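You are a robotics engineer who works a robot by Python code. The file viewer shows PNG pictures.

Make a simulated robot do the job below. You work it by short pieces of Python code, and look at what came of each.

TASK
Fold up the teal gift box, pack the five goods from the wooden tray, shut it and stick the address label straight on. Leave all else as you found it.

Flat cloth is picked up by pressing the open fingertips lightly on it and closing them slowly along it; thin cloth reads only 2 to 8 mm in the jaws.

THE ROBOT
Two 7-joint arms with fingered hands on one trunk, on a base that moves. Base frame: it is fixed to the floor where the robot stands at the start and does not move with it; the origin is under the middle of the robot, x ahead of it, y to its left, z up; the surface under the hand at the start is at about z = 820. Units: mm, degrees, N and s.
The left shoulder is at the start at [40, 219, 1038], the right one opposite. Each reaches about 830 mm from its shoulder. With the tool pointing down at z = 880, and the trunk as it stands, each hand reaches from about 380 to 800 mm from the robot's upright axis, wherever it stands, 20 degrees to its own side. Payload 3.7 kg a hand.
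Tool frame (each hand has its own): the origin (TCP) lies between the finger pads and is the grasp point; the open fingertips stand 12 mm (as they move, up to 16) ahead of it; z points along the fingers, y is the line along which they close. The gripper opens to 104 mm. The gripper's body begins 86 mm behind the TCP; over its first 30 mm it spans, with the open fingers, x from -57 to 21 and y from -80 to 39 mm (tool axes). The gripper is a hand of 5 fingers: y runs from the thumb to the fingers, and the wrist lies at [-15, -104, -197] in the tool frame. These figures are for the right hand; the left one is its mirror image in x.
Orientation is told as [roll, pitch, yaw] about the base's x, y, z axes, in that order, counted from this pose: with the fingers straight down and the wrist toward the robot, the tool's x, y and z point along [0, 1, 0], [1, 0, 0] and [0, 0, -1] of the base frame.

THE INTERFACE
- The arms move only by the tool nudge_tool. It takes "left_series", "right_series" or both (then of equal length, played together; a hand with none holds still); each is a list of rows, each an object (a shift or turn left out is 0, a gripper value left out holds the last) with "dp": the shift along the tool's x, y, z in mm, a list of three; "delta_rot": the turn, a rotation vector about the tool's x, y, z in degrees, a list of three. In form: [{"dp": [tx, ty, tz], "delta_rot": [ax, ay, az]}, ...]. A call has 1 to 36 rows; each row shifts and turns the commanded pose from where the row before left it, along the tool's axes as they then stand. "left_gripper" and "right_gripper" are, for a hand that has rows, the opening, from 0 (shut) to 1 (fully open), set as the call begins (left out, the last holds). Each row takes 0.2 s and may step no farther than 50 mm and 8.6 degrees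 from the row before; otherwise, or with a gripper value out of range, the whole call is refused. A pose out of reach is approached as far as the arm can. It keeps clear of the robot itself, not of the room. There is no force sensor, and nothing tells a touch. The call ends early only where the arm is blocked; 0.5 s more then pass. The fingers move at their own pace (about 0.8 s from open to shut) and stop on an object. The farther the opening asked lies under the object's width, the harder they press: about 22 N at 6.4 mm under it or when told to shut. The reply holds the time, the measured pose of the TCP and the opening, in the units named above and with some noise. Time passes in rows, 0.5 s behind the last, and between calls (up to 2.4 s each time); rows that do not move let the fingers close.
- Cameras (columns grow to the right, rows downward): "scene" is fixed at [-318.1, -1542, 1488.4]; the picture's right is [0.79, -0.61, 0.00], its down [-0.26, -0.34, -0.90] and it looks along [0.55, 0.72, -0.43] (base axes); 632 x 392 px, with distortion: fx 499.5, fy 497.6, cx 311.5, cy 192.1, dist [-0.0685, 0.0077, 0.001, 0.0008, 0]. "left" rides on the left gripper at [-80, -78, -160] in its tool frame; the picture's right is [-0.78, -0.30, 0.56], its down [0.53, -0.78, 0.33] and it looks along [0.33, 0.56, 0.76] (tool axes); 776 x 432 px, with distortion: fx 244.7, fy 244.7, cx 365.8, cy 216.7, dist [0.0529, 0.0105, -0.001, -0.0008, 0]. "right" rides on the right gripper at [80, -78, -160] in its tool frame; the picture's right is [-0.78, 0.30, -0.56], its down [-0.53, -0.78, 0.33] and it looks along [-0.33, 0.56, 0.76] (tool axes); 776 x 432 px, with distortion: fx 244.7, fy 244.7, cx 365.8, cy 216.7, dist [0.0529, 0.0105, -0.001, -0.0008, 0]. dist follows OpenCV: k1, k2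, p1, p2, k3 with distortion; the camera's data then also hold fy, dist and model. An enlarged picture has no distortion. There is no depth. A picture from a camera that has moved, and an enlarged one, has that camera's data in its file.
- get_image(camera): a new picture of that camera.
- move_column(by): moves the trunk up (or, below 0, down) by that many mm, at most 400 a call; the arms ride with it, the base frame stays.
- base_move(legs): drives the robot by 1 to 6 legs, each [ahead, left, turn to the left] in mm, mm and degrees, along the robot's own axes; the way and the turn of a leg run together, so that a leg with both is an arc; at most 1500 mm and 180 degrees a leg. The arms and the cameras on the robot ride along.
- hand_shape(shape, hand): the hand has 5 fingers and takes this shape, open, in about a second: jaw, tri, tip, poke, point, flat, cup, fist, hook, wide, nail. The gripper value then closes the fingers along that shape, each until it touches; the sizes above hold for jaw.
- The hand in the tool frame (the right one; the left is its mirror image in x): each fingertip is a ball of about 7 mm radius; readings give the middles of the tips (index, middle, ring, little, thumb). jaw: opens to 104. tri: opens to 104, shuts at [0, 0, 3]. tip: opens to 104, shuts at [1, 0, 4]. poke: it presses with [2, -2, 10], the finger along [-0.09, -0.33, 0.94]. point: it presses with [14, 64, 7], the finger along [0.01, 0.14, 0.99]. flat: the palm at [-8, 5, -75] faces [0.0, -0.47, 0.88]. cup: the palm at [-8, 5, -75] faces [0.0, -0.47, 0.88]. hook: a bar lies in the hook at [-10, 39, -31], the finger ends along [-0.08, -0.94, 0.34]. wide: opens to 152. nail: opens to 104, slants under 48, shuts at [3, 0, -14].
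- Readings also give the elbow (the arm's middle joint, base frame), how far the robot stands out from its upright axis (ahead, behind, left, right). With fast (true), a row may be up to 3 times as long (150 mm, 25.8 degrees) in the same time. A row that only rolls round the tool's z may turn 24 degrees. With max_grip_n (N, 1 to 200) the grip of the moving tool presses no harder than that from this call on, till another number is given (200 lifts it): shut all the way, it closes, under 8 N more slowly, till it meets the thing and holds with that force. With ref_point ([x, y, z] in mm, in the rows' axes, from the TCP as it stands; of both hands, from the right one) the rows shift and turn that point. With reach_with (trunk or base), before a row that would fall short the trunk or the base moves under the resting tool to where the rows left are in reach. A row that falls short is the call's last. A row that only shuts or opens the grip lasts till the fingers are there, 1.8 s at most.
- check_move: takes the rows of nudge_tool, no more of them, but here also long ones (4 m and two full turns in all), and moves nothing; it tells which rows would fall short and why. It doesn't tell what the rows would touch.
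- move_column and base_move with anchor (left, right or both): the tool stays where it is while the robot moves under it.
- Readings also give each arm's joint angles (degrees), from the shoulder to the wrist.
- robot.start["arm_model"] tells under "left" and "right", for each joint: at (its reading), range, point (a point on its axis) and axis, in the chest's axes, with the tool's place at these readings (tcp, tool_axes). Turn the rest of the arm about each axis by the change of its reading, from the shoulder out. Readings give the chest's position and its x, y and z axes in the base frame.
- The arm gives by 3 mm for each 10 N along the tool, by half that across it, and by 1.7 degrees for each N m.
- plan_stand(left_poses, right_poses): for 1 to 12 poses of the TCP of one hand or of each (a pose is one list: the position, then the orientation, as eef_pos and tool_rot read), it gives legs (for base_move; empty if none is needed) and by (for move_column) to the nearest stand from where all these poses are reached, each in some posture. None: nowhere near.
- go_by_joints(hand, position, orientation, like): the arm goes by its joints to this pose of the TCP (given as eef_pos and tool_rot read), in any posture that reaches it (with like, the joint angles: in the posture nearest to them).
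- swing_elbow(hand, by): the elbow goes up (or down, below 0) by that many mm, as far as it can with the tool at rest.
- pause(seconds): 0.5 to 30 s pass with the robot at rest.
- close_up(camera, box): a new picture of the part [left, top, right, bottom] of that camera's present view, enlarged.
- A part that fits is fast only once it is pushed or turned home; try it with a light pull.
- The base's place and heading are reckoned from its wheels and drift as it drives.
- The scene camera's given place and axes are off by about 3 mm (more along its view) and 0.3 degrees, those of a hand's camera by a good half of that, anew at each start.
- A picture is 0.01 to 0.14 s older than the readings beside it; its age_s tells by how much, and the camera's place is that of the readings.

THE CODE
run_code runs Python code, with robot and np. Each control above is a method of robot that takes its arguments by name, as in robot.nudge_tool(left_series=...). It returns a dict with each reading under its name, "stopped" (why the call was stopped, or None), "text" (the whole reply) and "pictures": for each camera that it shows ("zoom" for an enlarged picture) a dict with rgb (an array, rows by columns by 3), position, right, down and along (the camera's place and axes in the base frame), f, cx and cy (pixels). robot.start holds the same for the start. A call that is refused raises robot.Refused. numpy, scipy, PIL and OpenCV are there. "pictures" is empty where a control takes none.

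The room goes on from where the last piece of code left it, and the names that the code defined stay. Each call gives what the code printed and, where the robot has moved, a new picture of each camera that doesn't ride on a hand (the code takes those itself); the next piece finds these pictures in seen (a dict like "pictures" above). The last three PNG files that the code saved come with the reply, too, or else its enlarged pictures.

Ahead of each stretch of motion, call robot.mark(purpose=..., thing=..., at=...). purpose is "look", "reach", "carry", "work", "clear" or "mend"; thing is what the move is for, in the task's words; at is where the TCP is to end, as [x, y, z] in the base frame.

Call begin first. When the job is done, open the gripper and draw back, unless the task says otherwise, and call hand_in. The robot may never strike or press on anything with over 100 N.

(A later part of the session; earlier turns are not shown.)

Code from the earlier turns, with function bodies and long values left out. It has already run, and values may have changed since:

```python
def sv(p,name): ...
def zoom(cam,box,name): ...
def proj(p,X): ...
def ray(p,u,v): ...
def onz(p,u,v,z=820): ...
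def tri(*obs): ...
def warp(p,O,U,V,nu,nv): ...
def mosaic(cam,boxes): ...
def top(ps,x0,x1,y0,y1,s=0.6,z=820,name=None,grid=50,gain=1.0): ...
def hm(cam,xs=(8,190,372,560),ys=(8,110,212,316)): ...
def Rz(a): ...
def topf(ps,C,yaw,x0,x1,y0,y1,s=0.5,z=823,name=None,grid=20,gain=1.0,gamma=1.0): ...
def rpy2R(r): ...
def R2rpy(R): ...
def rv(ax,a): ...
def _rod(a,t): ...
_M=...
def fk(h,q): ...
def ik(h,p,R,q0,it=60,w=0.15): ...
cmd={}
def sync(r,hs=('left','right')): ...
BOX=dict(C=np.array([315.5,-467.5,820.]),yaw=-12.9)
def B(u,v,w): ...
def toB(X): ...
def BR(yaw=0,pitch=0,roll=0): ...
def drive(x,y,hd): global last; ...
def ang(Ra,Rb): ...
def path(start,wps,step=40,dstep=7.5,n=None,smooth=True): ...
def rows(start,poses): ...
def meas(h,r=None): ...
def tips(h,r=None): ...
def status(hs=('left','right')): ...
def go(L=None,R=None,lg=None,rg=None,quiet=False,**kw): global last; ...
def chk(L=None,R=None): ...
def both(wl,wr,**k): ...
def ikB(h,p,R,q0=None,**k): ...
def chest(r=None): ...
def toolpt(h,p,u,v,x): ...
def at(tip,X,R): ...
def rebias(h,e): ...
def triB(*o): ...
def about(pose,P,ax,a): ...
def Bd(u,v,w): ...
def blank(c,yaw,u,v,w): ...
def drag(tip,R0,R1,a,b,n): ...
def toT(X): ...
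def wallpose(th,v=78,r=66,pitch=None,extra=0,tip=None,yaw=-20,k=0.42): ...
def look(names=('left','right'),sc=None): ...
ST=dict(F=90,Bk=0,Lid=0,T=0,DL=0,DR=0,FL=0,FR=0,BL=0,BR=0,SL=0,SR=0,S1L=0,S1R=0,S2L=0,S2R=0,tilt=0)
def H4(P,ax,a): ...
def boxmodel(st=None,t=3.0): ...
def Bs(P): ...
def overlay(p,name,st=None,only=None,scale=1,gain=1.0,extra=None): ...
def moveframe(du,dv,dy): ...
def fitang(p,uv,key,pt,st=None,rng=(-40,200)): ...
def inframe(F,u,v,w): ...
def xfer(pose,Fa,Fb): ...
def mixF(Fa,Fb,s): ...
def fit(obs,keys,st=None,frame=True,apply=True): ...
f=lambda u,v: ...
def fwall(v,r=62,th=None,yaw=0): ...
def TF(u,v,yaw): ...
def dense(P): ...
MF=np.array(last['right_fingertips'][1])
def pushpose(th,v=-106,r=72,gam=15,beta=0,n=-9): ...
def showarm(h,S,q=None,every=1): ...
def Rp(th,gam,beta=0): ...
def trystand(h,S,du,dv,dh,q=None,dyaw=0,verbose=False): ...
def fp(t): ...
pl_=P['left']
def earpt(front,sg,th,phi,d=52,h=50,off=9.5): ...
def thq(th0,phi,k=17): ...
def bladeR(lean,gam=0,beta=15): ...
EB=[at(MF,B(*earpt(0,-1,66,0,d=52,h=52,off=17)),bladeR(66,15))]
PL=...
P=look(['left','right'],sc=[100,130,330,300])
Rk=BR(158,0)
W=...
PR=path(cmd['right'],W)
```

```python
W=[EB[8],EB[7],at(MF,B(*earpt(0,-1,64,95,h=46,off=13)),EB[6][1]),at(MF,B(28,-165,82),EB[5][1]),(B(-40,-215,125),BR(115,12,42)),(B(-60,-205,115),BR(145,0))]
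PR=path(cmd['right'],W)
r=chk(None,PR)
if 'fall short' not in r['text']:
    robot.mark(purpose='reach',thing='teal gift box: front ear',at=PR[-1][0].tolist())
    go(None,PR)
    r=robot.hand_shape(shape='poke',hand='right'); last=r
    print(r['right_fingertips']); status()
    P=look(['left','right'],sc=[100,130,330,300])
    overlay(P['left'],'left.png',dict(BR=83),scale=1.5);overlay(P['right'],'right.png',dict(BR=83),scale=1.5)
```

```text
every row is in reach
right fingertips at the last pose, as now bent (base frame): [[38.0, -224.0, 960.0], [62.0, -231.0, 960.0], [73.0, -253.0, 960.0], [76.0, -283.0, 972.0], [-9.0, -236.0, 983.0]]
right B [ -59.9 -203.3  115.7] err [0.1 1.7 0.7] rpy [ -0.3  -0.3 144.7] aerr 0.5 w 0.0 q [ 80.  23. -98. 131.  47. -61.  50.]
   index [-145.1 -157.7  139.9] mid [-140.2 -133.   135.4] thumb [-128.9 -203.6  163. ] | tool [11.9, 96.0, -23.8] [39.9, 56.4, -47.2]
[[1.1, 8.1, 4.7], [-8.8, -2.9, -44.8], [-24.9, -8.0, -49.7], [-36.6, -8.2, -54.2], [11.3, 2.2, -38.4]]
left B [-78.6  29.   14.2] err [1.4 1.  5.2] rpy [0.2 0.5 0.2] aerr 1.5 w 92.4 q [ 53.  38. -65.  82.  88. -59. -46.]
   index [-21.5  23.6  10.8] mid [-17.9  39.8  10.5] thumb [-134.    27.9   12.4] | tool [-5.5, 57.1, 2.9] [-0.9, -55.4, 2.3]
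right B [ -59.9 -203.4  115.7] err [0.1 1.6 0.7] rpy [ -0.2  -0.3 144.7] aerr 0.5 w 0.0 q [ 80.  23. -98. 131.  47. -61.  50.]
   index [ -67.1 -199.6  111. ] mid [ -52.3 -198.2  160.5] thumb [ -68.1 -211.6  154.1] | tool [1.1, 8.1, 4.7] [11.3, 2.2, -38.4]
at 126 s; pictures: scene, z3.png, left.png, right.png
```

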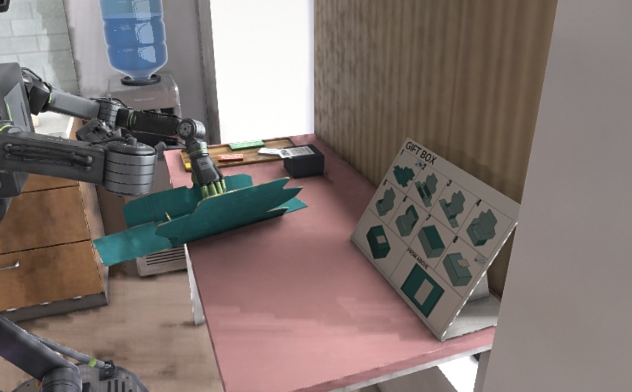

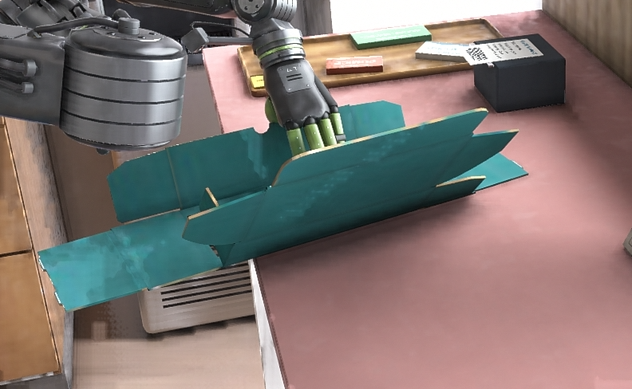

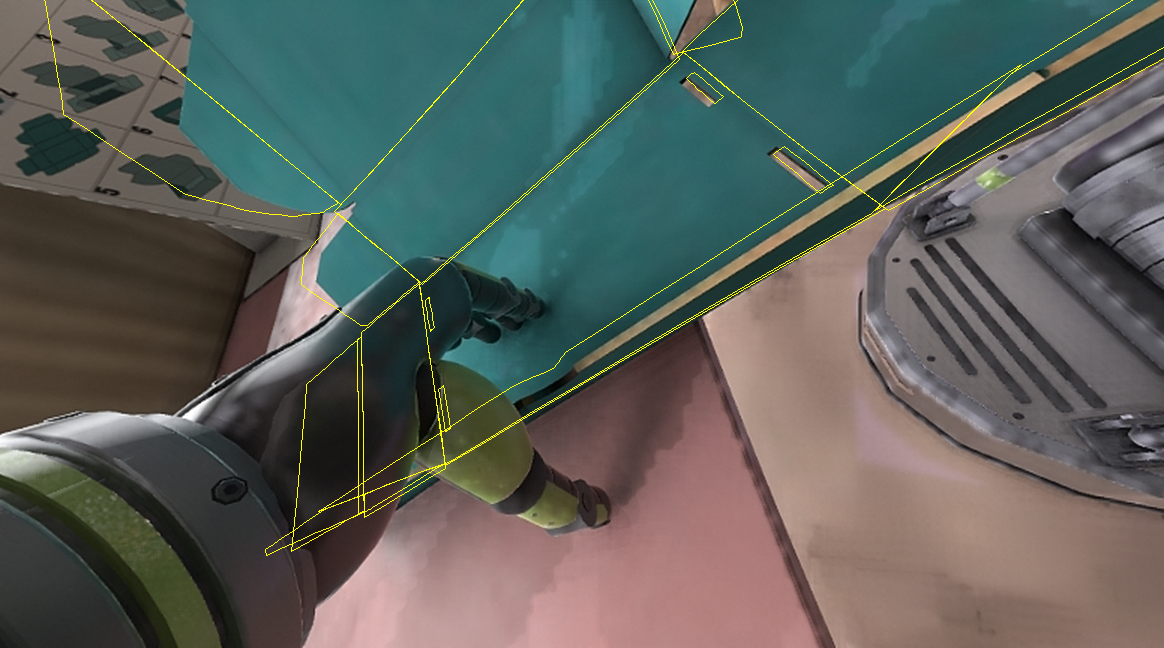

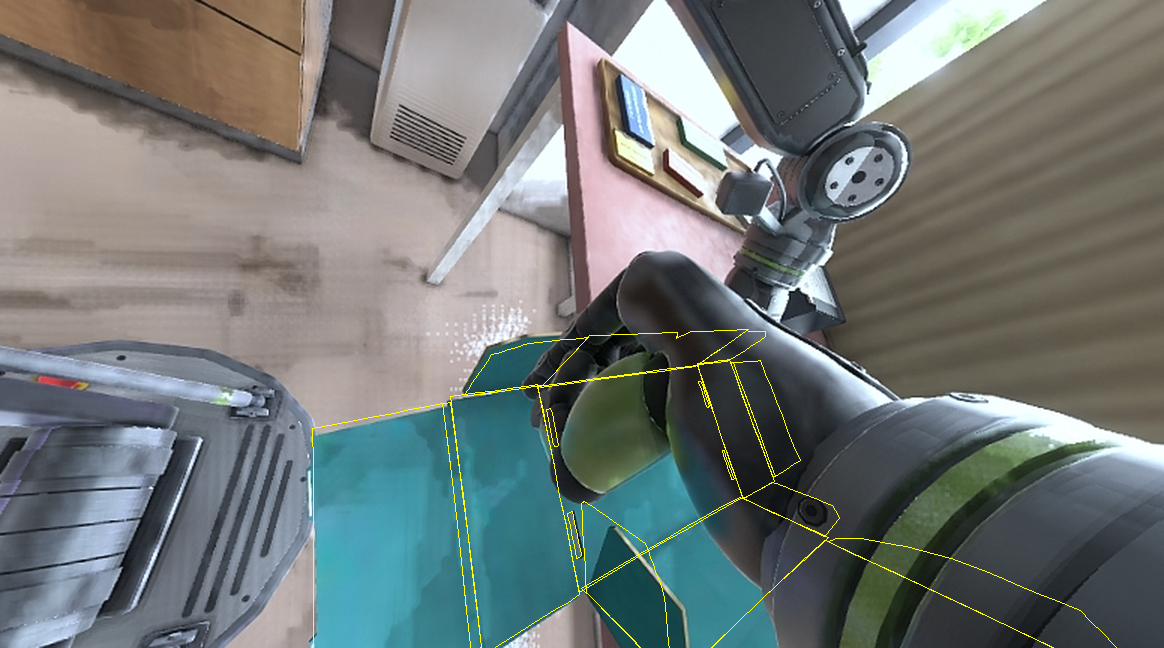

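```python
pr=P['right'];pl_=P['left']
_=fit([(pl_,f(700,92),'slotR1',None),(pl_,f(798,171),'slotR-1',None),(pr,f(573,536),'slotR1',None),(pl_,f(1040,76),'F',1),(pl_,f(355,207),'Bk',2),(pl_,f(181,131),'DL',5),(pr,f(615,527),'BR',2),(pr,f(685,609),'BR',3),(pr,f(489,343),'FR',3)],['F','Bk','Lid','BR'],dict(Bk=50,BR=95))
overlay(P['right'],'right.png',scale=1.5); print(last['right_fingertips'])
```

```text
frame [-2.1  1.6  0.8] {'F': np.float64(69.0), 'Bk': np.float64(44.8), 'Lid': np.float64(1.8), 'BR': np.float64(85.9)} res mm [ 0.4 -0.8  0.7 -0.1  2.6 -2.9  1.8  1.7 -1.6  1.9  0.5 -3.1  1.2 -0.  -0.8  0.6  0.9  4.6]
[[1.1, 8.1, 4.7], [-8.8, -2.9, -44.8], [-24.9, -8.0, -49.7], [-36.6, -8.2, -54.2], [11.3, 2.2, -38.4]]
at 126 s; pictures: right.png
```

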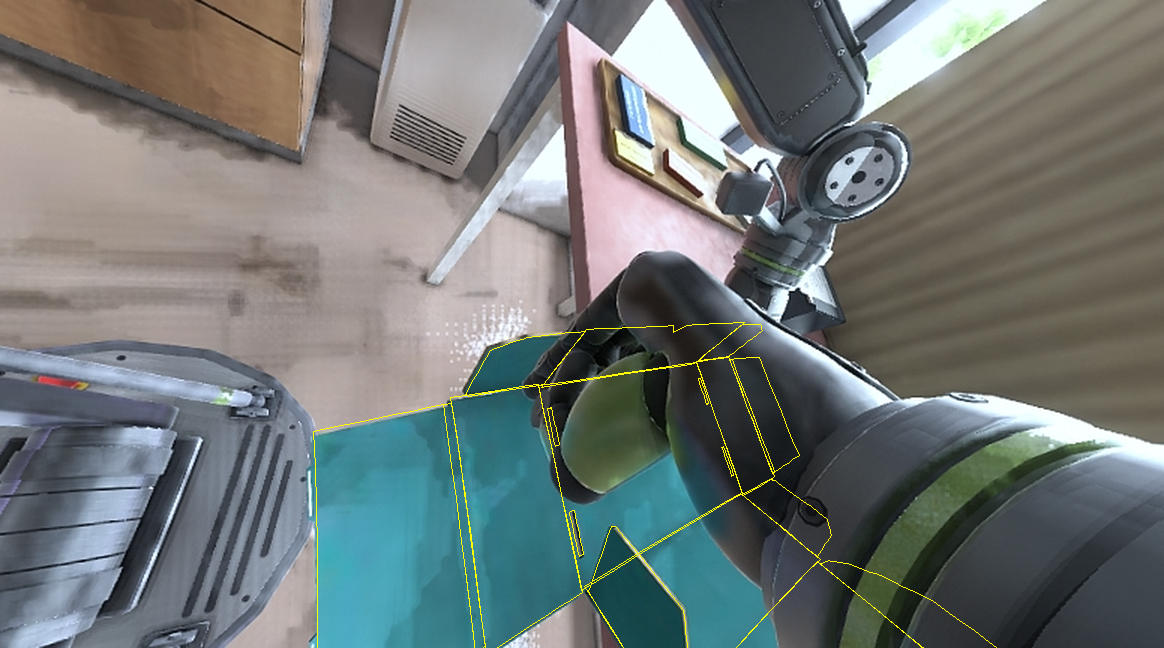

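```python
_=fit([(pl_,f(700,92),'slotR1',None),(pl_,f(798,171),'slotR-1',None),(pr,f(573,536),'slotR1',None),(pl_,f(355,207),'Bk',2)],['Bk'])
rebias('right',[0.1,1.5,0.5])
PK=np.array([1.5,6,4.3]); Rk=BR(155,0)
st=earpt(1,-1,72,0,d=52,h=52,off=20)
PR=path(cmd['right'],[at(PK,B(st[0]+12,st[1]-4,105),Rk),at(PK,B(st[0]-8,st[1],88),Rk),at(PK,B(st[0]-2,st[1],st[2]+6),Rk)],step=30)
PL=[(cmd['left'][0]+Bd(6,0,0),cmd['left'][1]),(cmd['left'][0]+Bd(11,0,0),cmd['left'][1])]
EF=[at(PK,B(*earpt(1,-1,81,ph,d=52,h=50)),Rk) for ph in (0,22,45,68,90,112,132,150)]
r=chk(PL,PR+EF)
if 'fall short' not in r['text']:
    robot.mark(purpose='reach',thing='teal gift box: front ear',at=PR[-1][0].tolist())
    go(PL,PR,lg=0.75)
    P=look(['left','right'])
    overlay(P['left'],'left.png',dict(F=81),scale=1.5);overlay(P['right'],'right.png',dict(F=81),scale=1.5)
```

```text
frame [ 1.7 -0.3 -0.3] {'Bk': np.float64(43.7)} res mm [ 0.4 -1.7  0.  -0.7  2.5 -1.5 -0.  -0.2]
every row is in reach
left fingertips at the last pose, as now bent (base frame): [[205.0, -375.0, 825.0], [222.0, -378.0, 824.0], [239.0, -380.0, 828.0], [254.0, -380.0, 847.0], [220.0, -264.0, 830.0]]
right fingertips at the last pose, as now bent (base frame): [[103.0, -328.0, 878.0], [110.0, -338.0, 928.0], [122.0, -348.0, 936.0], [132.0, -355.0, 943.0], [98.0, -329.0, 922.0]]
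left B [-64.2  27.6  15.4] err [4.2 0.3 6.4] rpy [ 0.2  0.5 -0.3] aerr 1.5 w 71.8 q [ 54.  36. -65.  81.  87. -59. -45.]
   index [-19.2  21.2  10. ] mid [-16.9  38.3  11.5] thumb [-100.1   27.9   11.6] | tool [-6.2, 45.1, 5.0] [0.1, -35.9, 4.1]
right B [-110.1 -175.7   55.6] err [-0.1 -0.   0.5] rpy [ -0.1  -0.2 154.9] aerr 0.2 w 0.0 q [  75.   14. -103.  114.   50.  -48.   34.]
   index [-111.6 -176.6   52.2] mid [-102.7 -168.9  103.2] thumb [-109.3 -182.7   96.9] | tool [1.4, 0.9, 3.4] [5.9, -3.6, -41.3]
at 130 s; pictures: scene, left.png, right.png
```

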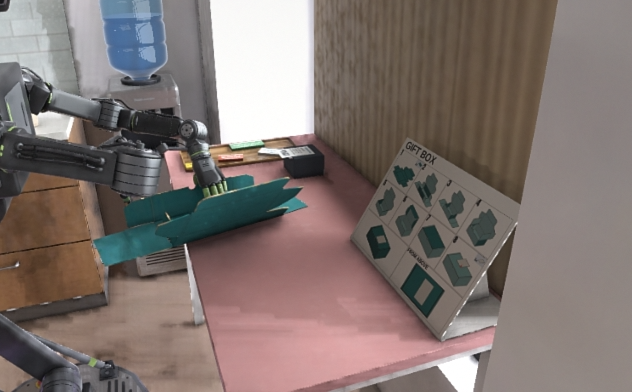

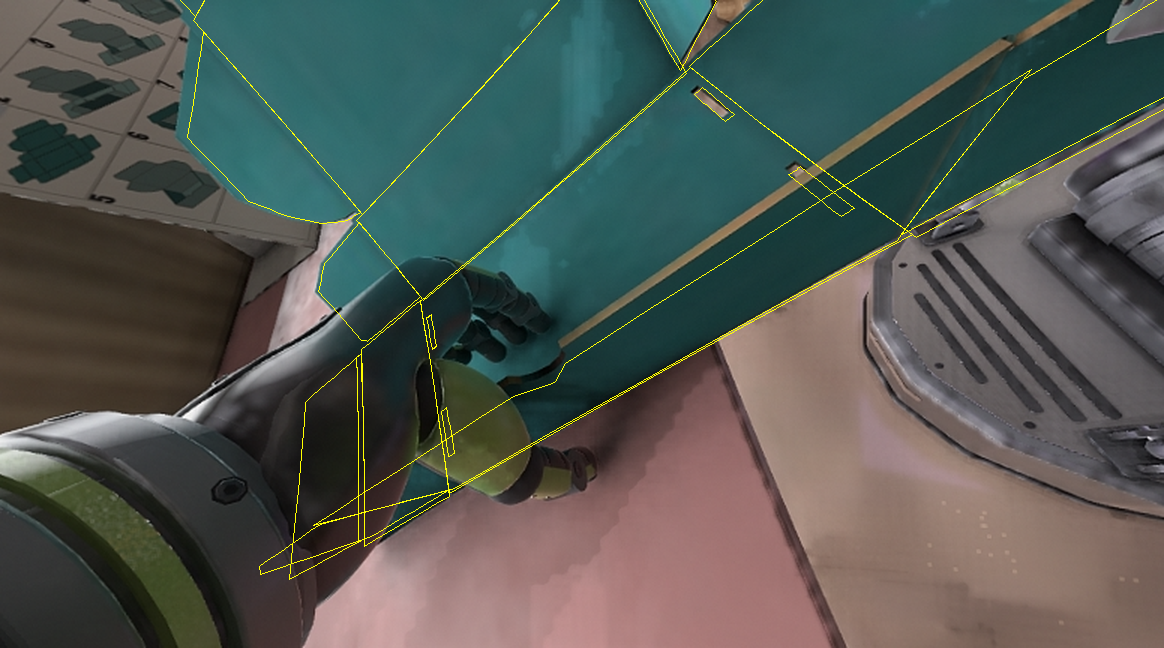

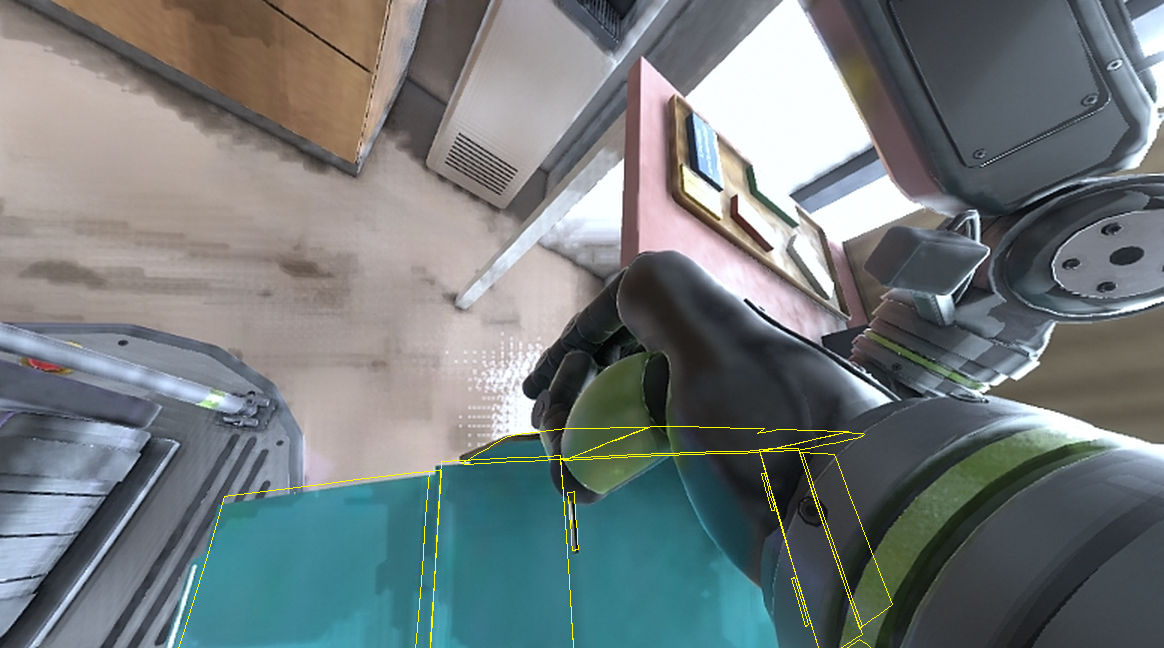

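```python
PK=np.array([1.4,0.9,3.4])
EF=[at(PK,B(*earpt(1,-1,87,ph,d=52,h=50)),Rk) for ph in (0,22,45,68,90,112,132,148,152)]
back=[at(PK,B(*earpt(1,-1,87,ph,d=52,h=h_,off=o)),Rk) for ph,h_,o in ((135,50,9.5),(110,52,11),(90,58,16),(80,85,24))]
r=chk(None,EF+back)
if 'fall short' not in r['text']:
    robot.mark(purpose='work',thing='teal gift box: front ear',at=EF[-1][0].tolist())
    go(None,EF+back)
    P=look(['left','right'],sc=[100,130,330,300])
    overlay(P['left'],'left.png',dict(F=87,FR=86),scale=1.5);overlay(P['right'],'right.png',dict(F=87,FR=86),scale=1.5)
```

```text
every row is in reach
right fingertips at the last pose, as now bent (base frame): [[32.0, -334.0, 910.0], [38.0, -344.0, 960.0], [51.0, -354.0, 968.0], [61.0, -361.0, 975.0], [26.0, -335.0, 954.0]]
right B [ -35.1 -155.2   94.4] err [-0.  -0.9  2.2] rpy [ -0.1  -0.2 154.9] aerr 0.2 w 0.0 q [  86.   26. -106.  119.   64.  -42.   24.]
   index [ -36.5 -156.    91. ] mid [ -27.6 -148.4  142. ] thumb [ -34.2 -162.1  135.7] | tool [1.4, 0.9, 3.4] [5.9, -3.6, -41.3]
at 134 s; pictures: scene, z3.png, left.png, right.png
```

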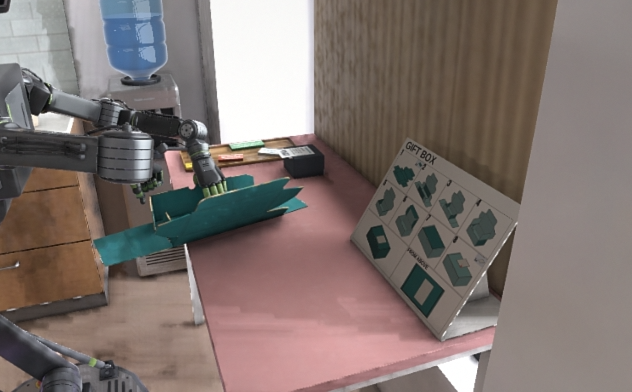

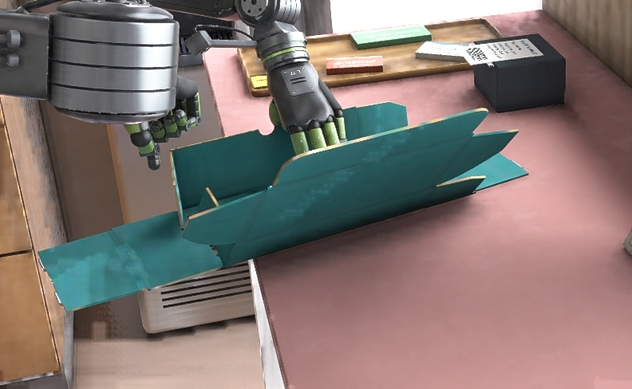

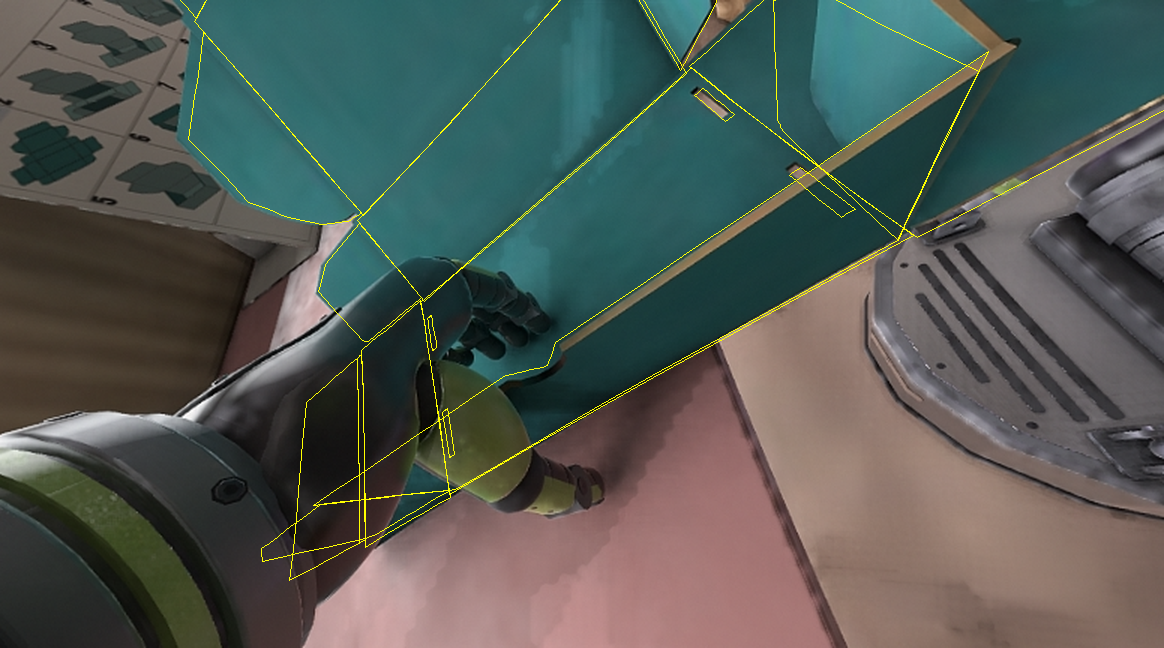

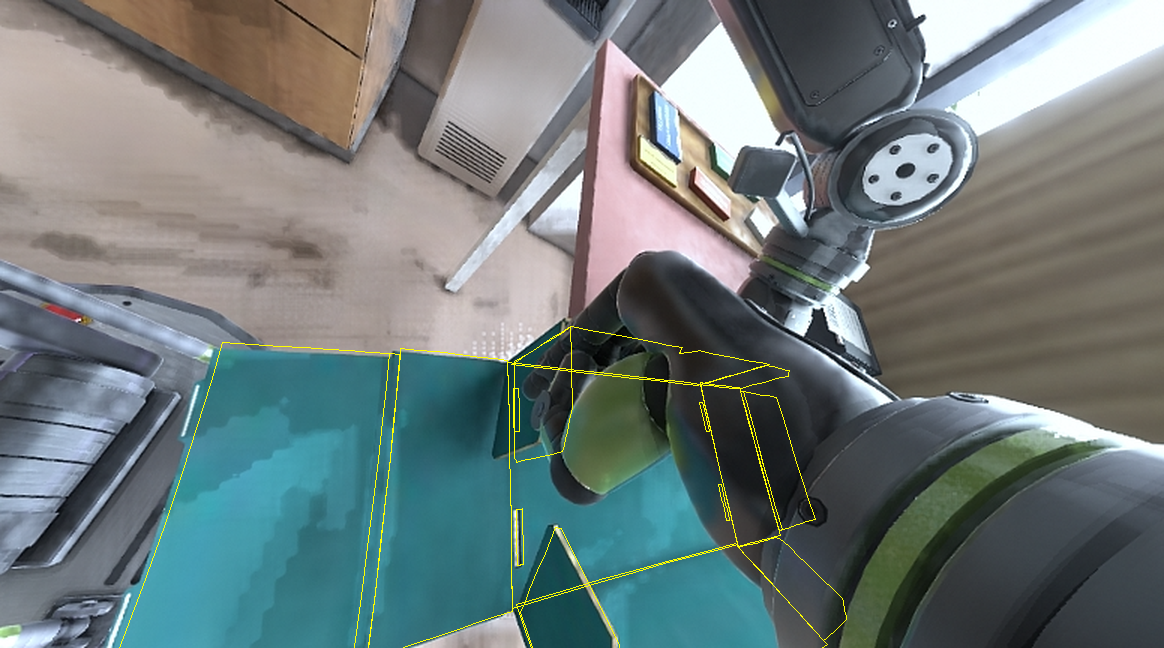

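```python
ST.update(F=86,FR=75,BR=86,Bk=44)
rebias('right',[0,-0.8,1.5])
def earR(sg,lean):
    return Rz(BOX['yaw'])@rv([0,1,0],lean)@rpy2R([0,0,-90*sg])
def eargrip(sg,th,phi,d=63,h=44,lean=None,shift=8):
    P=earpt(0,sg,th,phi,d=d,h=h,off=0)+np.array([0,-sg*shift,0])
    return (B(*P),earR(sg,(68-th) if lean is None else lean))
g0=eargrip(-1,44,86)
above=(g0[0]-g0[1][:,2]*62,g0[1])
PR=path(cmd['right'],[(B(0,-150,128),BR(135,0)),above])
print(toB(g0[0]),toB(above[0])); r=chk(None,PR+[g0]+[about(g0,B(79,0,1.5),Bd(0,-1,0),a) for a in (10,20,30,40,49)])
if 'fall short' not in r['text']:
    robot.mark(purpose='reach',thing='teal gift box: back ear',at=g0[0].tolist())
    go(None,PR)
    r=robot.hand_shape(shape='jaw',hand='right'); last=r
    P=look(['right'],sc=[100,100,330,300])
    overlay(P['right'],'right.png',scale=1.5)
```

```text
[  67.  -118.9   77.3] [  92.2 -118.9  133.9]
every row is in reach
right fingertips at the last pose, as now bent (base frame): [[66.0, -387.0, 858.0], [62.0, -375.0, 908.0], [58.0, -386.0, 922.0], [56.0, -394.0, 933.0], [64.0, -365.0, 896.0]]
right B [  92.6 -120.2  133.1] err [ 0.4 -1.3 -0.8] rpy [24.1  0.2 89.8] aerr 0.3 w 0.0 q [ 74.  54. -90. 130.  45. -53.  82.]
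   index [  89.9 -119.3  130.6] mid [ 120.6 -123.9  172.7] thumb [ 104.1 -123.7  173.2] | tool [1.4, 0.9, 3.4] [5.9, -3.6, -41.3]
at 138 s; pictures: scene, z3.png, right.png
```

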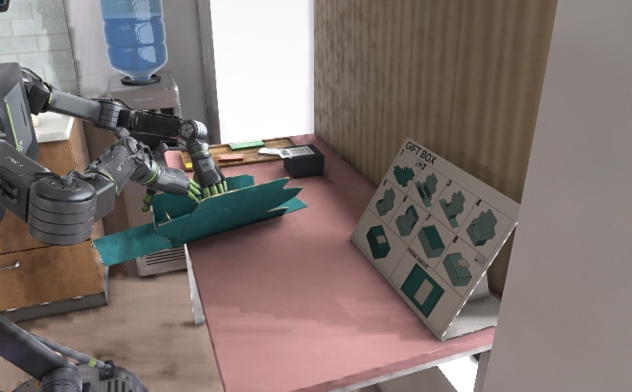

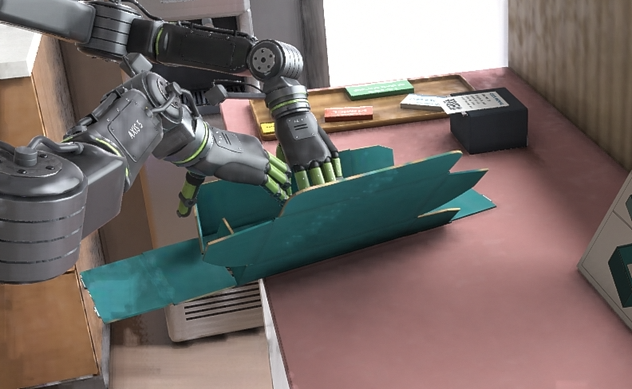

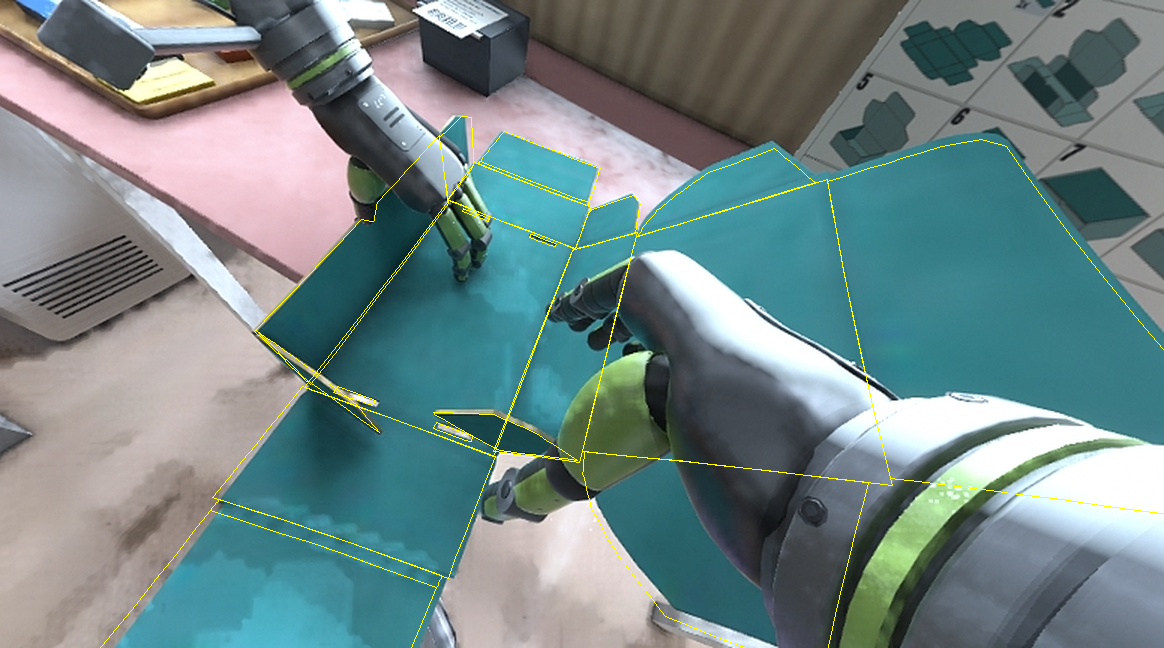

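```python
rebias('right',[0.3,-1,-0.6])
robot.mark(purpose='reach',thing='teal gift box: back ear',at=g0[0].tolist())
go(None,path(cmd['right'],[g0],step=22),rg=0.42)
go(None,[g0],rg=0,max_grip_n=20)
PR=[about(g0,B(79,0,1.5),Bd(0,-1,0),a) for a in (6,14,22,30,38,44,48)]
robot.mark(purpose='work',thing='teal gift box: back wall',at=PR[-1][0].tolist())
go(None,PR); status(['left'])
P=look(['right','left'],sc=[100,100,330,300])
overlay(P['right'],'right.png',dict(Bk=92),scale=1.5);overlay(P['left'],'left.png',dict(Bk=92),scale=1.5)
```

```text
right B [  67.2 -118.4   76.6] err [ 0.2  0.5 -0.7] rpy [24.   0.  89.9] aerr 0.1 w 48.4 q [ 66.  48. -92. 126.  32. -52.  88.]
   index [ 60.1 -89.1  74.7] mid [ 75.7 -88.1  68.1] thumb [  66.2 -149.4   73.5] | tool [5.7, 29.3, 4.6] [-0.4, -31.0, 3.2]
right B [  67.3 -118.1   76.6] err [ 0.3  0.8 -0.7] rpy [24.  -0.1 89.9] aerr 0.1 w 0.0 q [ 66.  48. -92. 126.  32. -52.  88.]
   index [  60.  -115.4   75.4] mid [  75.4 -115.2   69.3] thumb [  66.2 -127.6   74.7] | tool [6.2, 2.7, 4.1] [0.2, -9.5, 2.2]
right B [  14.6 -118.3   42.9] err [-0.1  0.5 -0.4] rpy [-24.2   0.   90.1] aerr 0.2 w 0.0 q [  73.    6. -106.  110.   31. -105.   85.]
   index [  13.1 -116.9   37.6] mid [  25.4 -115.3   44.1] thumb [  15.3 -127.8   40.8] | tool [3.5, 1.4, 4.2] [0.2, -9.5, 2.2]
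left B [-66.8  28.4  15.4] err [1.6 1.1 6.4] rpy [ 0.3  0.4 -0.5] aerr 1.6 w 77.9 q [ 54.  36. -65.  81.  87. -59. -45.]
   index [-21.4  22.2  11.4] mid [-20.7  38.8  10.4] thumb [-113.6   28.8   12.7] | tool [-5.8, 45.5, 3.7] [0.0, -46.8, 3.0]
at 143 s; pictures: scene, z3.png, right.png, left.png
```

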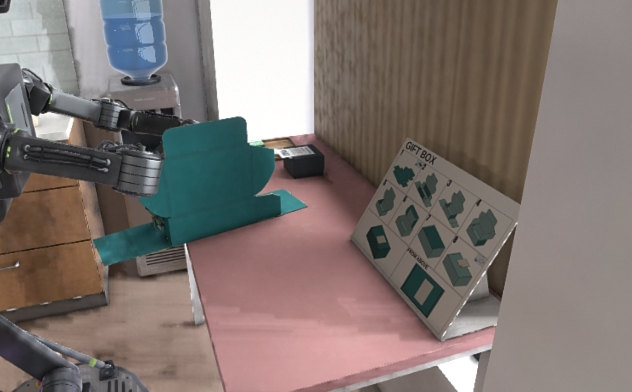

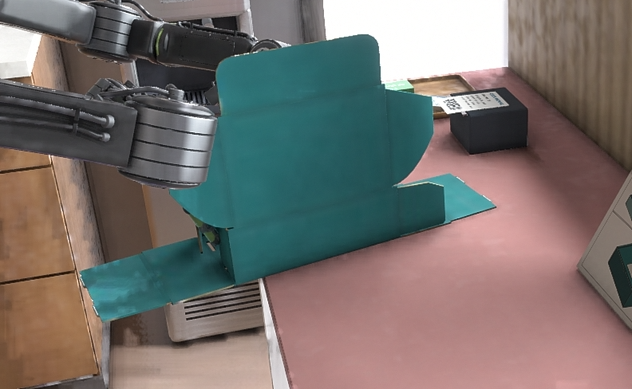

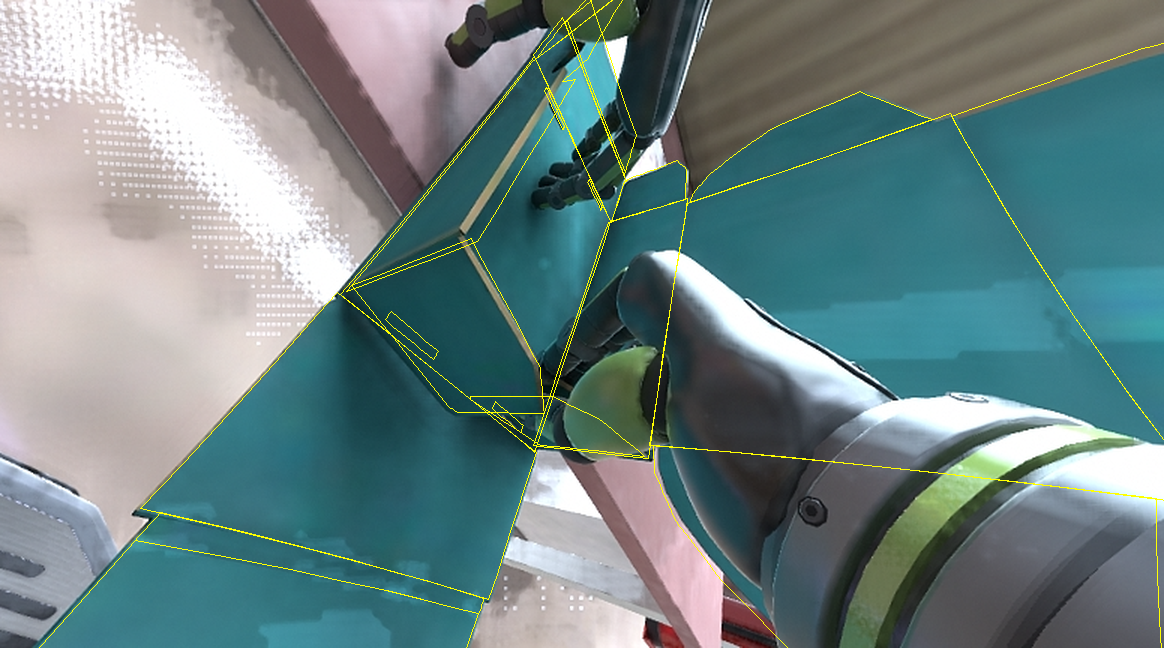

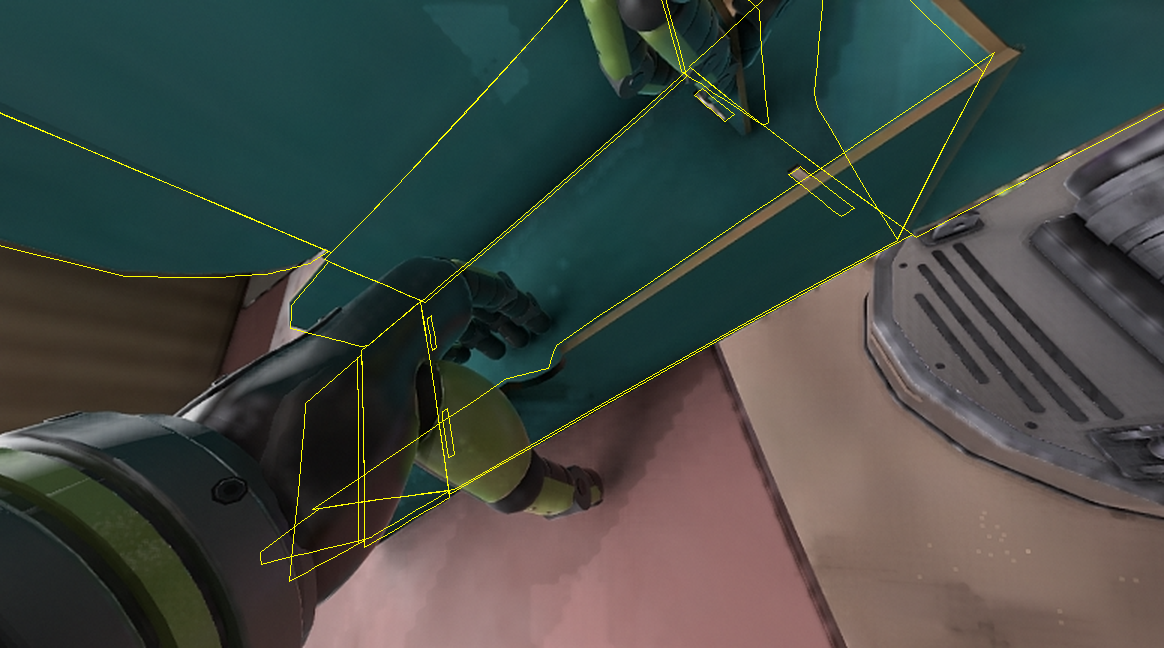

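```python
ST['Bk']=92
P=look(sc=[250,80,560,290])
overlay(P['left'],'left.png',scale=1.5); overlay(P['right'],'right.png',scale=1.5)
status()
```

```text
left B [-66.8  28.4  15.4] err [1.6 1.1 6.4] rpy [ 0.3  0.4 -0.5] aerr 1.6 w 77.9 q [ 54.  36. -65.  81.  87. -59. -45.]
   index [-21.4  22.2  11.4] mid [-20.7  38.8  10.4] thumb [-113.6   28.8   12.7] | tool [-5.8, 45.5, 3.7] [0.0, -46.8, 3.0]
right B [  14.6 -118.3   42.9] err [-0.1  0.5 -0.4] rpy [-24.2   0.   90.1] aerr 0.2 w 0.0 q [  73.    6. -106.  110.   31. -105.   85.]
   index [  13.1 -116.9   37.6] mid [  25.4 -115.3   44.1] thumb [  15.3 -127.8   40.8] | tool [3.5, 1.4, 4.2] [0.2, -9.5, 2.2]
at 143 s; pictures: z3.png, left.png, right.png
```

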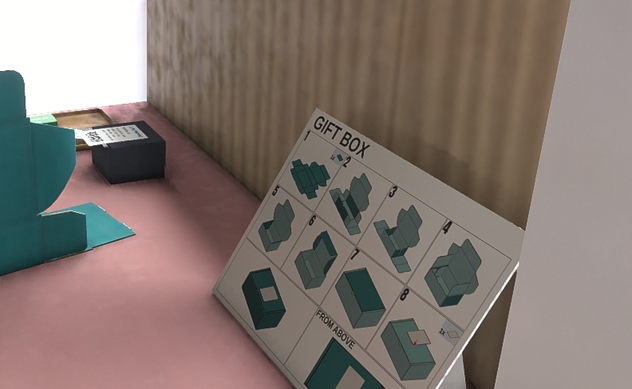

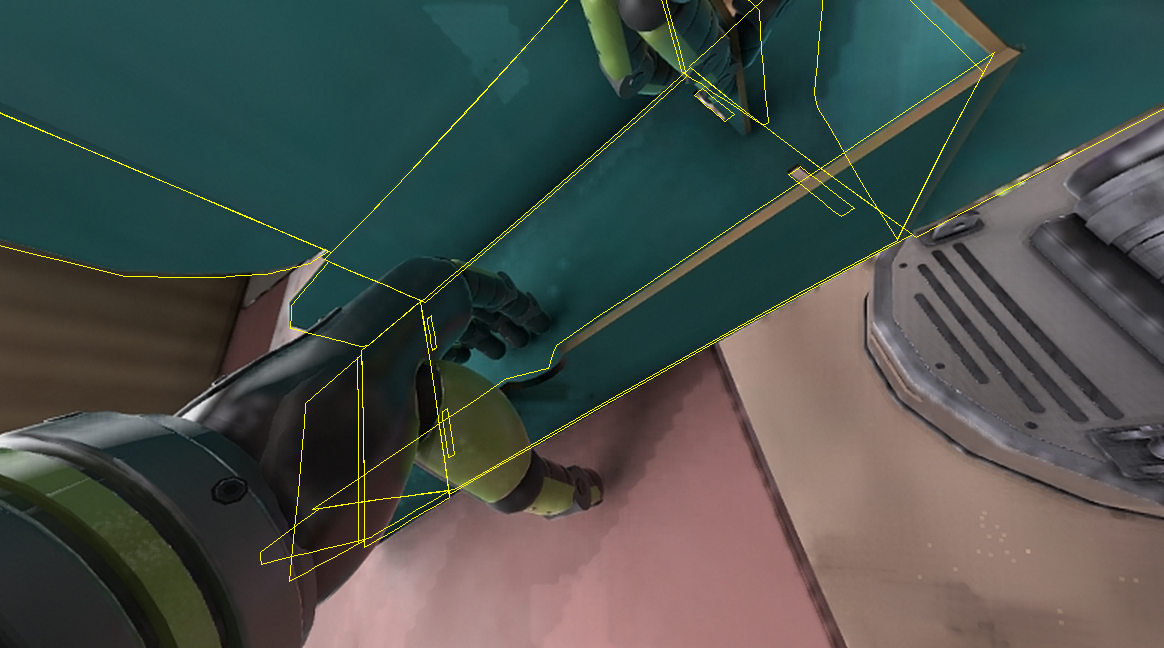

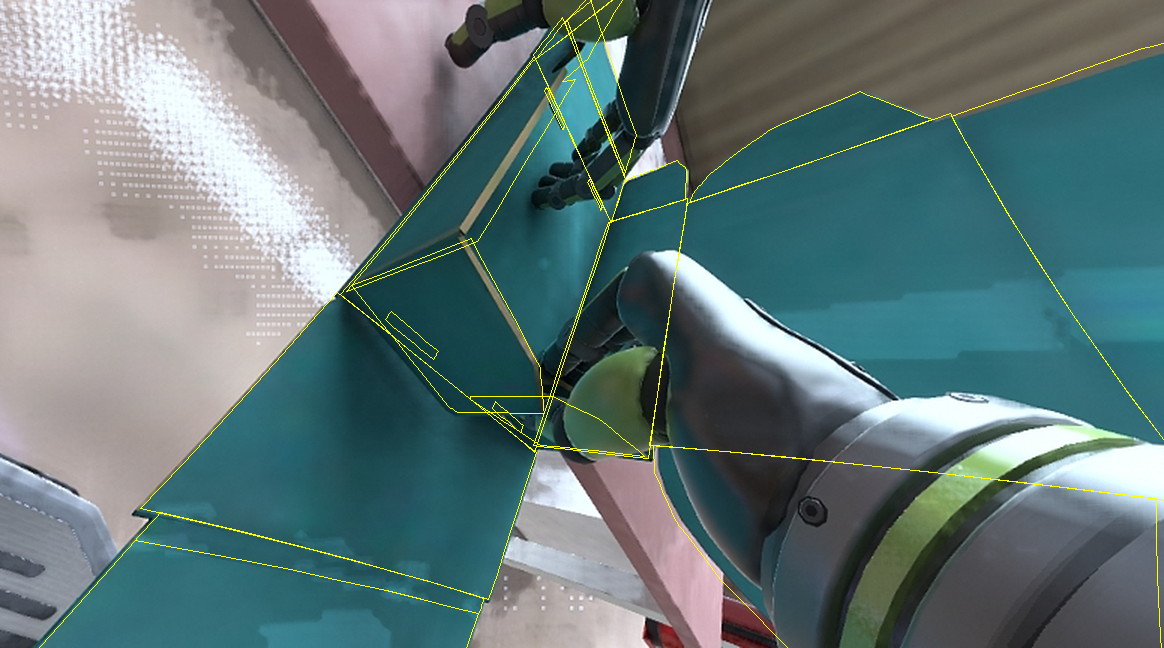

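```python
s=robot.get_image(camera='scene')['pictures']['scene']
overlay(s,'scene.png',scale=2)
z=zoom('scene',[60,60,370,270],'z1.png')
z=zoom('scene',[345,125,515,295],'z2.png')
print({k:v for k,v in last.items() if k not in('text','pictures')})
```

```text
{'stopped': None, 't': 143.4, 'left_eef_pos': [217.9, -318.5, 835.4], 'left_tool_rot': [0.3, 0.4, -95.2], 'left_width': 77.9, 'left_shape': 'jaw', 'left_fingertips': [[-5.8, 45.5, 3.7], [10.8, 46.0, 4.7], [27.3, 45.6, 0.4], [42.4, 47.0, -13.7], [0.0, -46.8, 3.0]], 'left_joint angles': [54.1, 36.4, -65.0, 81.3, 86.7, -59.4, -45.3], 'left_elbow': [67.6, 14.4, 1059.1], 'right_eef_pos': [65.0, -387.5, 862.9], 'right_tool_rot': [-24.2, 0.0, -4.6], 'right_width': 0.0, 'right_shape': 'jaw', 'right_fingertips': [[3.5, 1.4, 4.2], [-10.4, 3.0, 3.4], [-29.0, 1.5, 1.2], [-42.6, 0.5, -12.3], [0.2, -9.5, 2.2]], 'right_joint angles': [72.6, 5.6, -105.7, 110.0, 31.3, -104.6, 85.4], 'right_elbow': [-53.7, -601.4, 1106.1], "right joints allow a turn about the tool's z of": [80.0, -210.0], 'trunk travel left (down, up)': [-445.0, 26.0], 'robot x, y, heading': [-307.2, -272.0, -18.0], 'stands out': [575.0, 312.0, 471.0, 296.0], 'chest position': [-300.8, -274.3, 1206.5], 'chest axes': [[0.9496, -0.3135, -0.0016], [0.3135, 0.9496, -0.001], [0.0018, 0.0005, 1.0]]}
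at 143 s; pictures: scene.png, z1.png, z2.png
```

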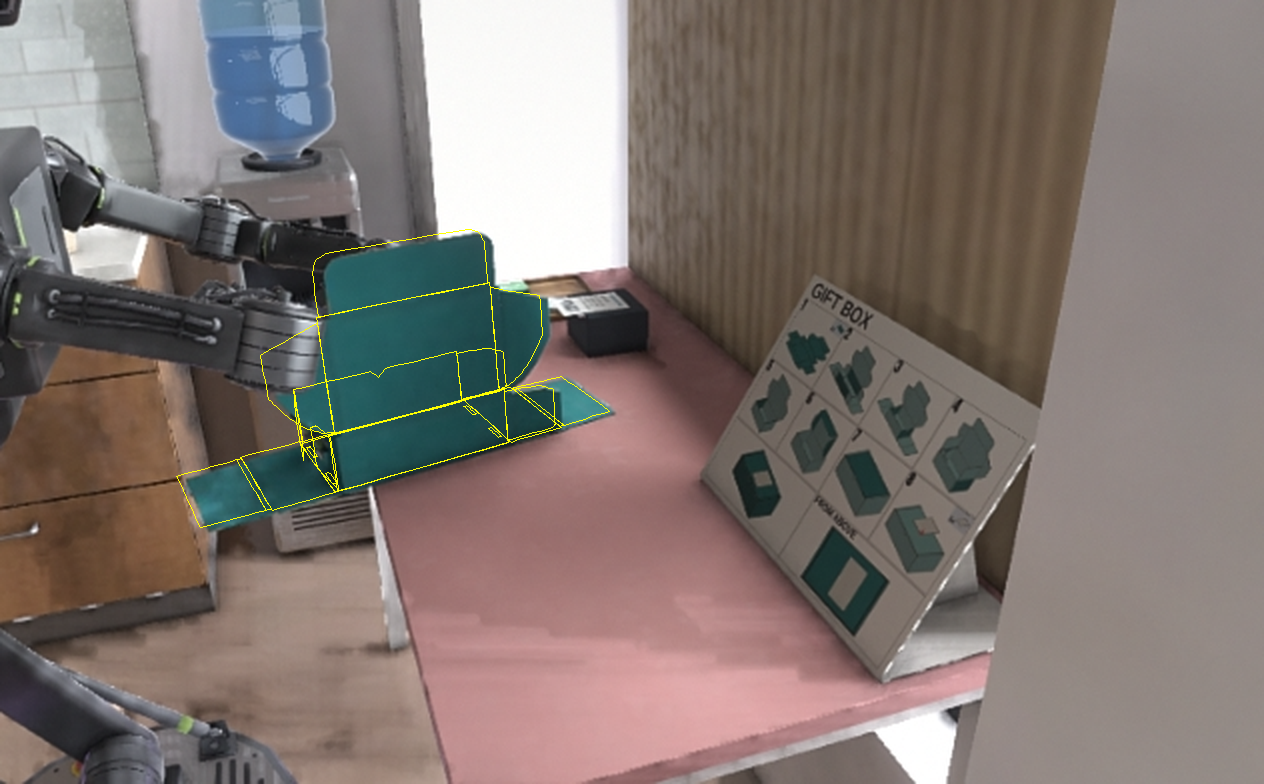

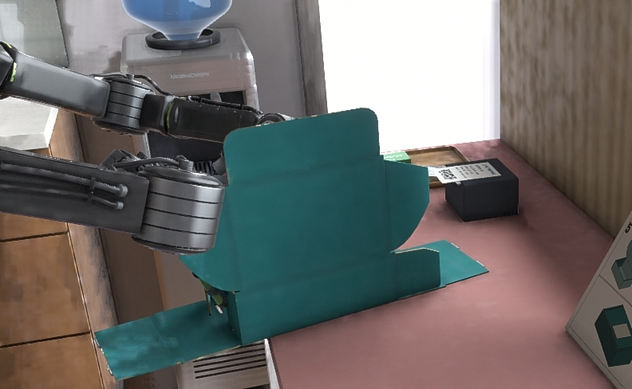

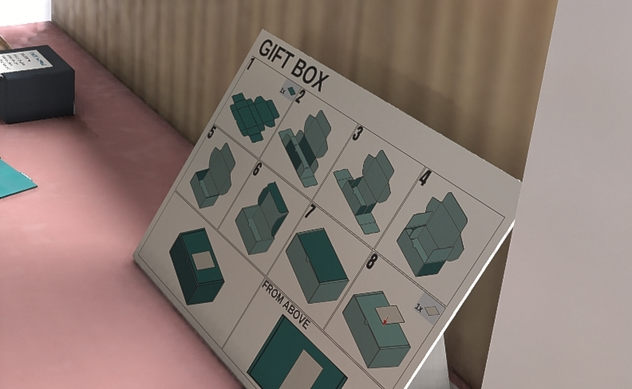

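```python
Fa=dict(C=BOX['C'].copy(),yaw=float(BOX['yaw'])); Fb=TF(15,40,-18)
N=12
ss=[0.5-0.5*np.cos(np.pi*(i/N)) for i in range(1,N+1)]
ss=[0.5*s+0.5*i/N for i,s in enumerate(ss,1)]
L=[xfer(cmd['left'],Fa,mixF(Fa,Fb,s)) for s in ss]; R=[xfer(cmd['right'],Fa,mixF(Fa,Fb,s)) for s in ss]
r=chk(L,R)
showarm('left',L,every=3); showarm('right',R,every=3)
print(_M['left']['rng'],_M['right']['rng'])
```

```text
every row is in reach
left fingertips at the last pose, as now bent (base frame): [[178.0, -356.0, 824.0], [188.0, -342.0, 824.0], [197.0, -329.0, 828.0], [208.0, -317.0, 842.0], [106.0, -297.0, 829.0]]
right fingertips at the last pose, as now bent (base frame): [[129.0, -487.0, 858.0], [140.0, -494.0, 865.0], [152.0, -503.0, 874.0], [158.0, -509.0, 893.0], [125.0, -499.0, 861.0]]
0 [-70.  24.   9.] [ 53.  37. -66.  83.  83. -58. -40.] 0.0 elbow [-218.  394.  235.] wrist [ 11. 212. 210.]
3 [-73.   6.   9.] [ 50.  41. -66.  94.  69. -54. -15.] 0.0 elbow [-237.  413.  231.] wrist [-31. 206. 210.]
6 [-71. -18.   9.] [ 45.  42. -65. 106.  47. -57.  18.] 0.0 elbow [-254.  419.  217.] wrist [-81. 182. 210.]
9 [-62. -37.   9.] [ 41.  39. -65. 112.  30. -68.  42.] 0.0 elbow [-260.  405.  198.] wrist [-117.  149.  210.]
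11 [-57. -44.   9.] [ 41.  37. -66. 114.  25. -73.  51.] 0.0 elbow [-257.  396.  192.] wrist [-129.  132.  210.]
0 [  21. -118.   43.] [  85.    3. -118.  112.   40.  -94.   95.] 0.0 elbow [-131. -221.  353.] wrist [-215.   31.  230.]
3 [  50. -109.   43.] [  76.   18. -109.  119.   24.  -89.   72.] 0.0 elbow [-153. -304.  306.] wrist [-206.  -25.  230.]
6 [ 82. -87.  43.] [ 66.  34. -96. 120.  20. -70.  42.] 0.0 elbow [-201. -381.  274.] wrist [-172.  -93.  230.]
9 [104. -59.  43.] [ 64.  41. -90. 114.  32. -51.  14.] 0.0 elbow [-225. -413.  276.] wrist [-126. -141.  230.]
11 [111. -46.  43.] [ 63.  42. -88. 110.  42. -44.  -1.] 0.0 elbow [-228. -418.  277.] wrist [-103. -156.  230.]
[[ -66.  170.]
 [ -23.  147.]
 [-147.  147.]
 [   2.  144.]
 [-164.  164.]
 [-115.  115.]
 [-172.  172.]] [[ -66.  170.]
 [ -23.  147.]
 [-147.  147.]
 [   2.  144.]
 [-164.  164.]
 [-115.  115.]
 [-172.  172.]]
at 143 s; pictures: scene
```

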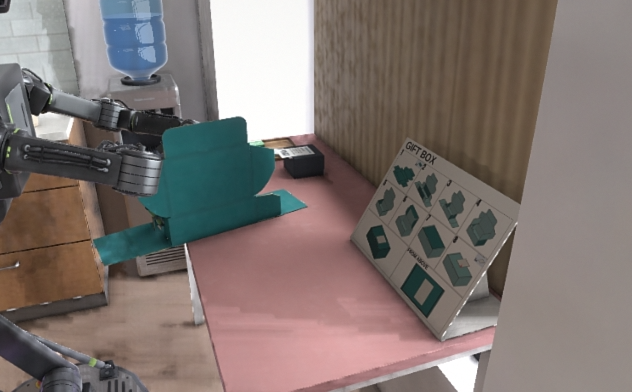

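```python
robot.mark(purpose='carry',thing='teal gift box',at=[float(x) for x in L[-1][0]])
go(L,R,quiet=True)
BOX['C']=Fb['C'].copy(); BOX['yaw']=Fb['yaw']
status()
P=look()
overlay(P['left'],'left.png',scale=1.5); overlay(P['right'],'right.png',scale=1.5)
```

```text
left B [-64.5  26.8  15.4] err [ 3.9 -0.5  6.4] rpy [-0.1  0.6 -0.3] aerr 1.4 w 79.1 q [ 39.  37. -63. 114.  24. -73.  50.]
   index [-19.   20.7  11.2] mid [-17.4  36.7  11. ] thumb [-111.3   27.    12.9] | tool [-5.8, 45.5, 3.7] [0.0, -46.8, 3.0]
right B [  14.7 -119.    43.4] err [ 0.  -0.1  0.1] rpy [-24.    0.   89.5] aerr 0.5 w 0.0 q [  93.   34. -126.  110.   29.  -30.   36.]
   index [  10.4 -114.7   37.6] mid [  25.9 -117.4   45.3] thumb [  14.8 -128.4   40.3] | tool [6.3, 4.3, 3.5] [1.0, -9.4, 2.9]
at 146 s; pictures: scene, left.png, right.png
```

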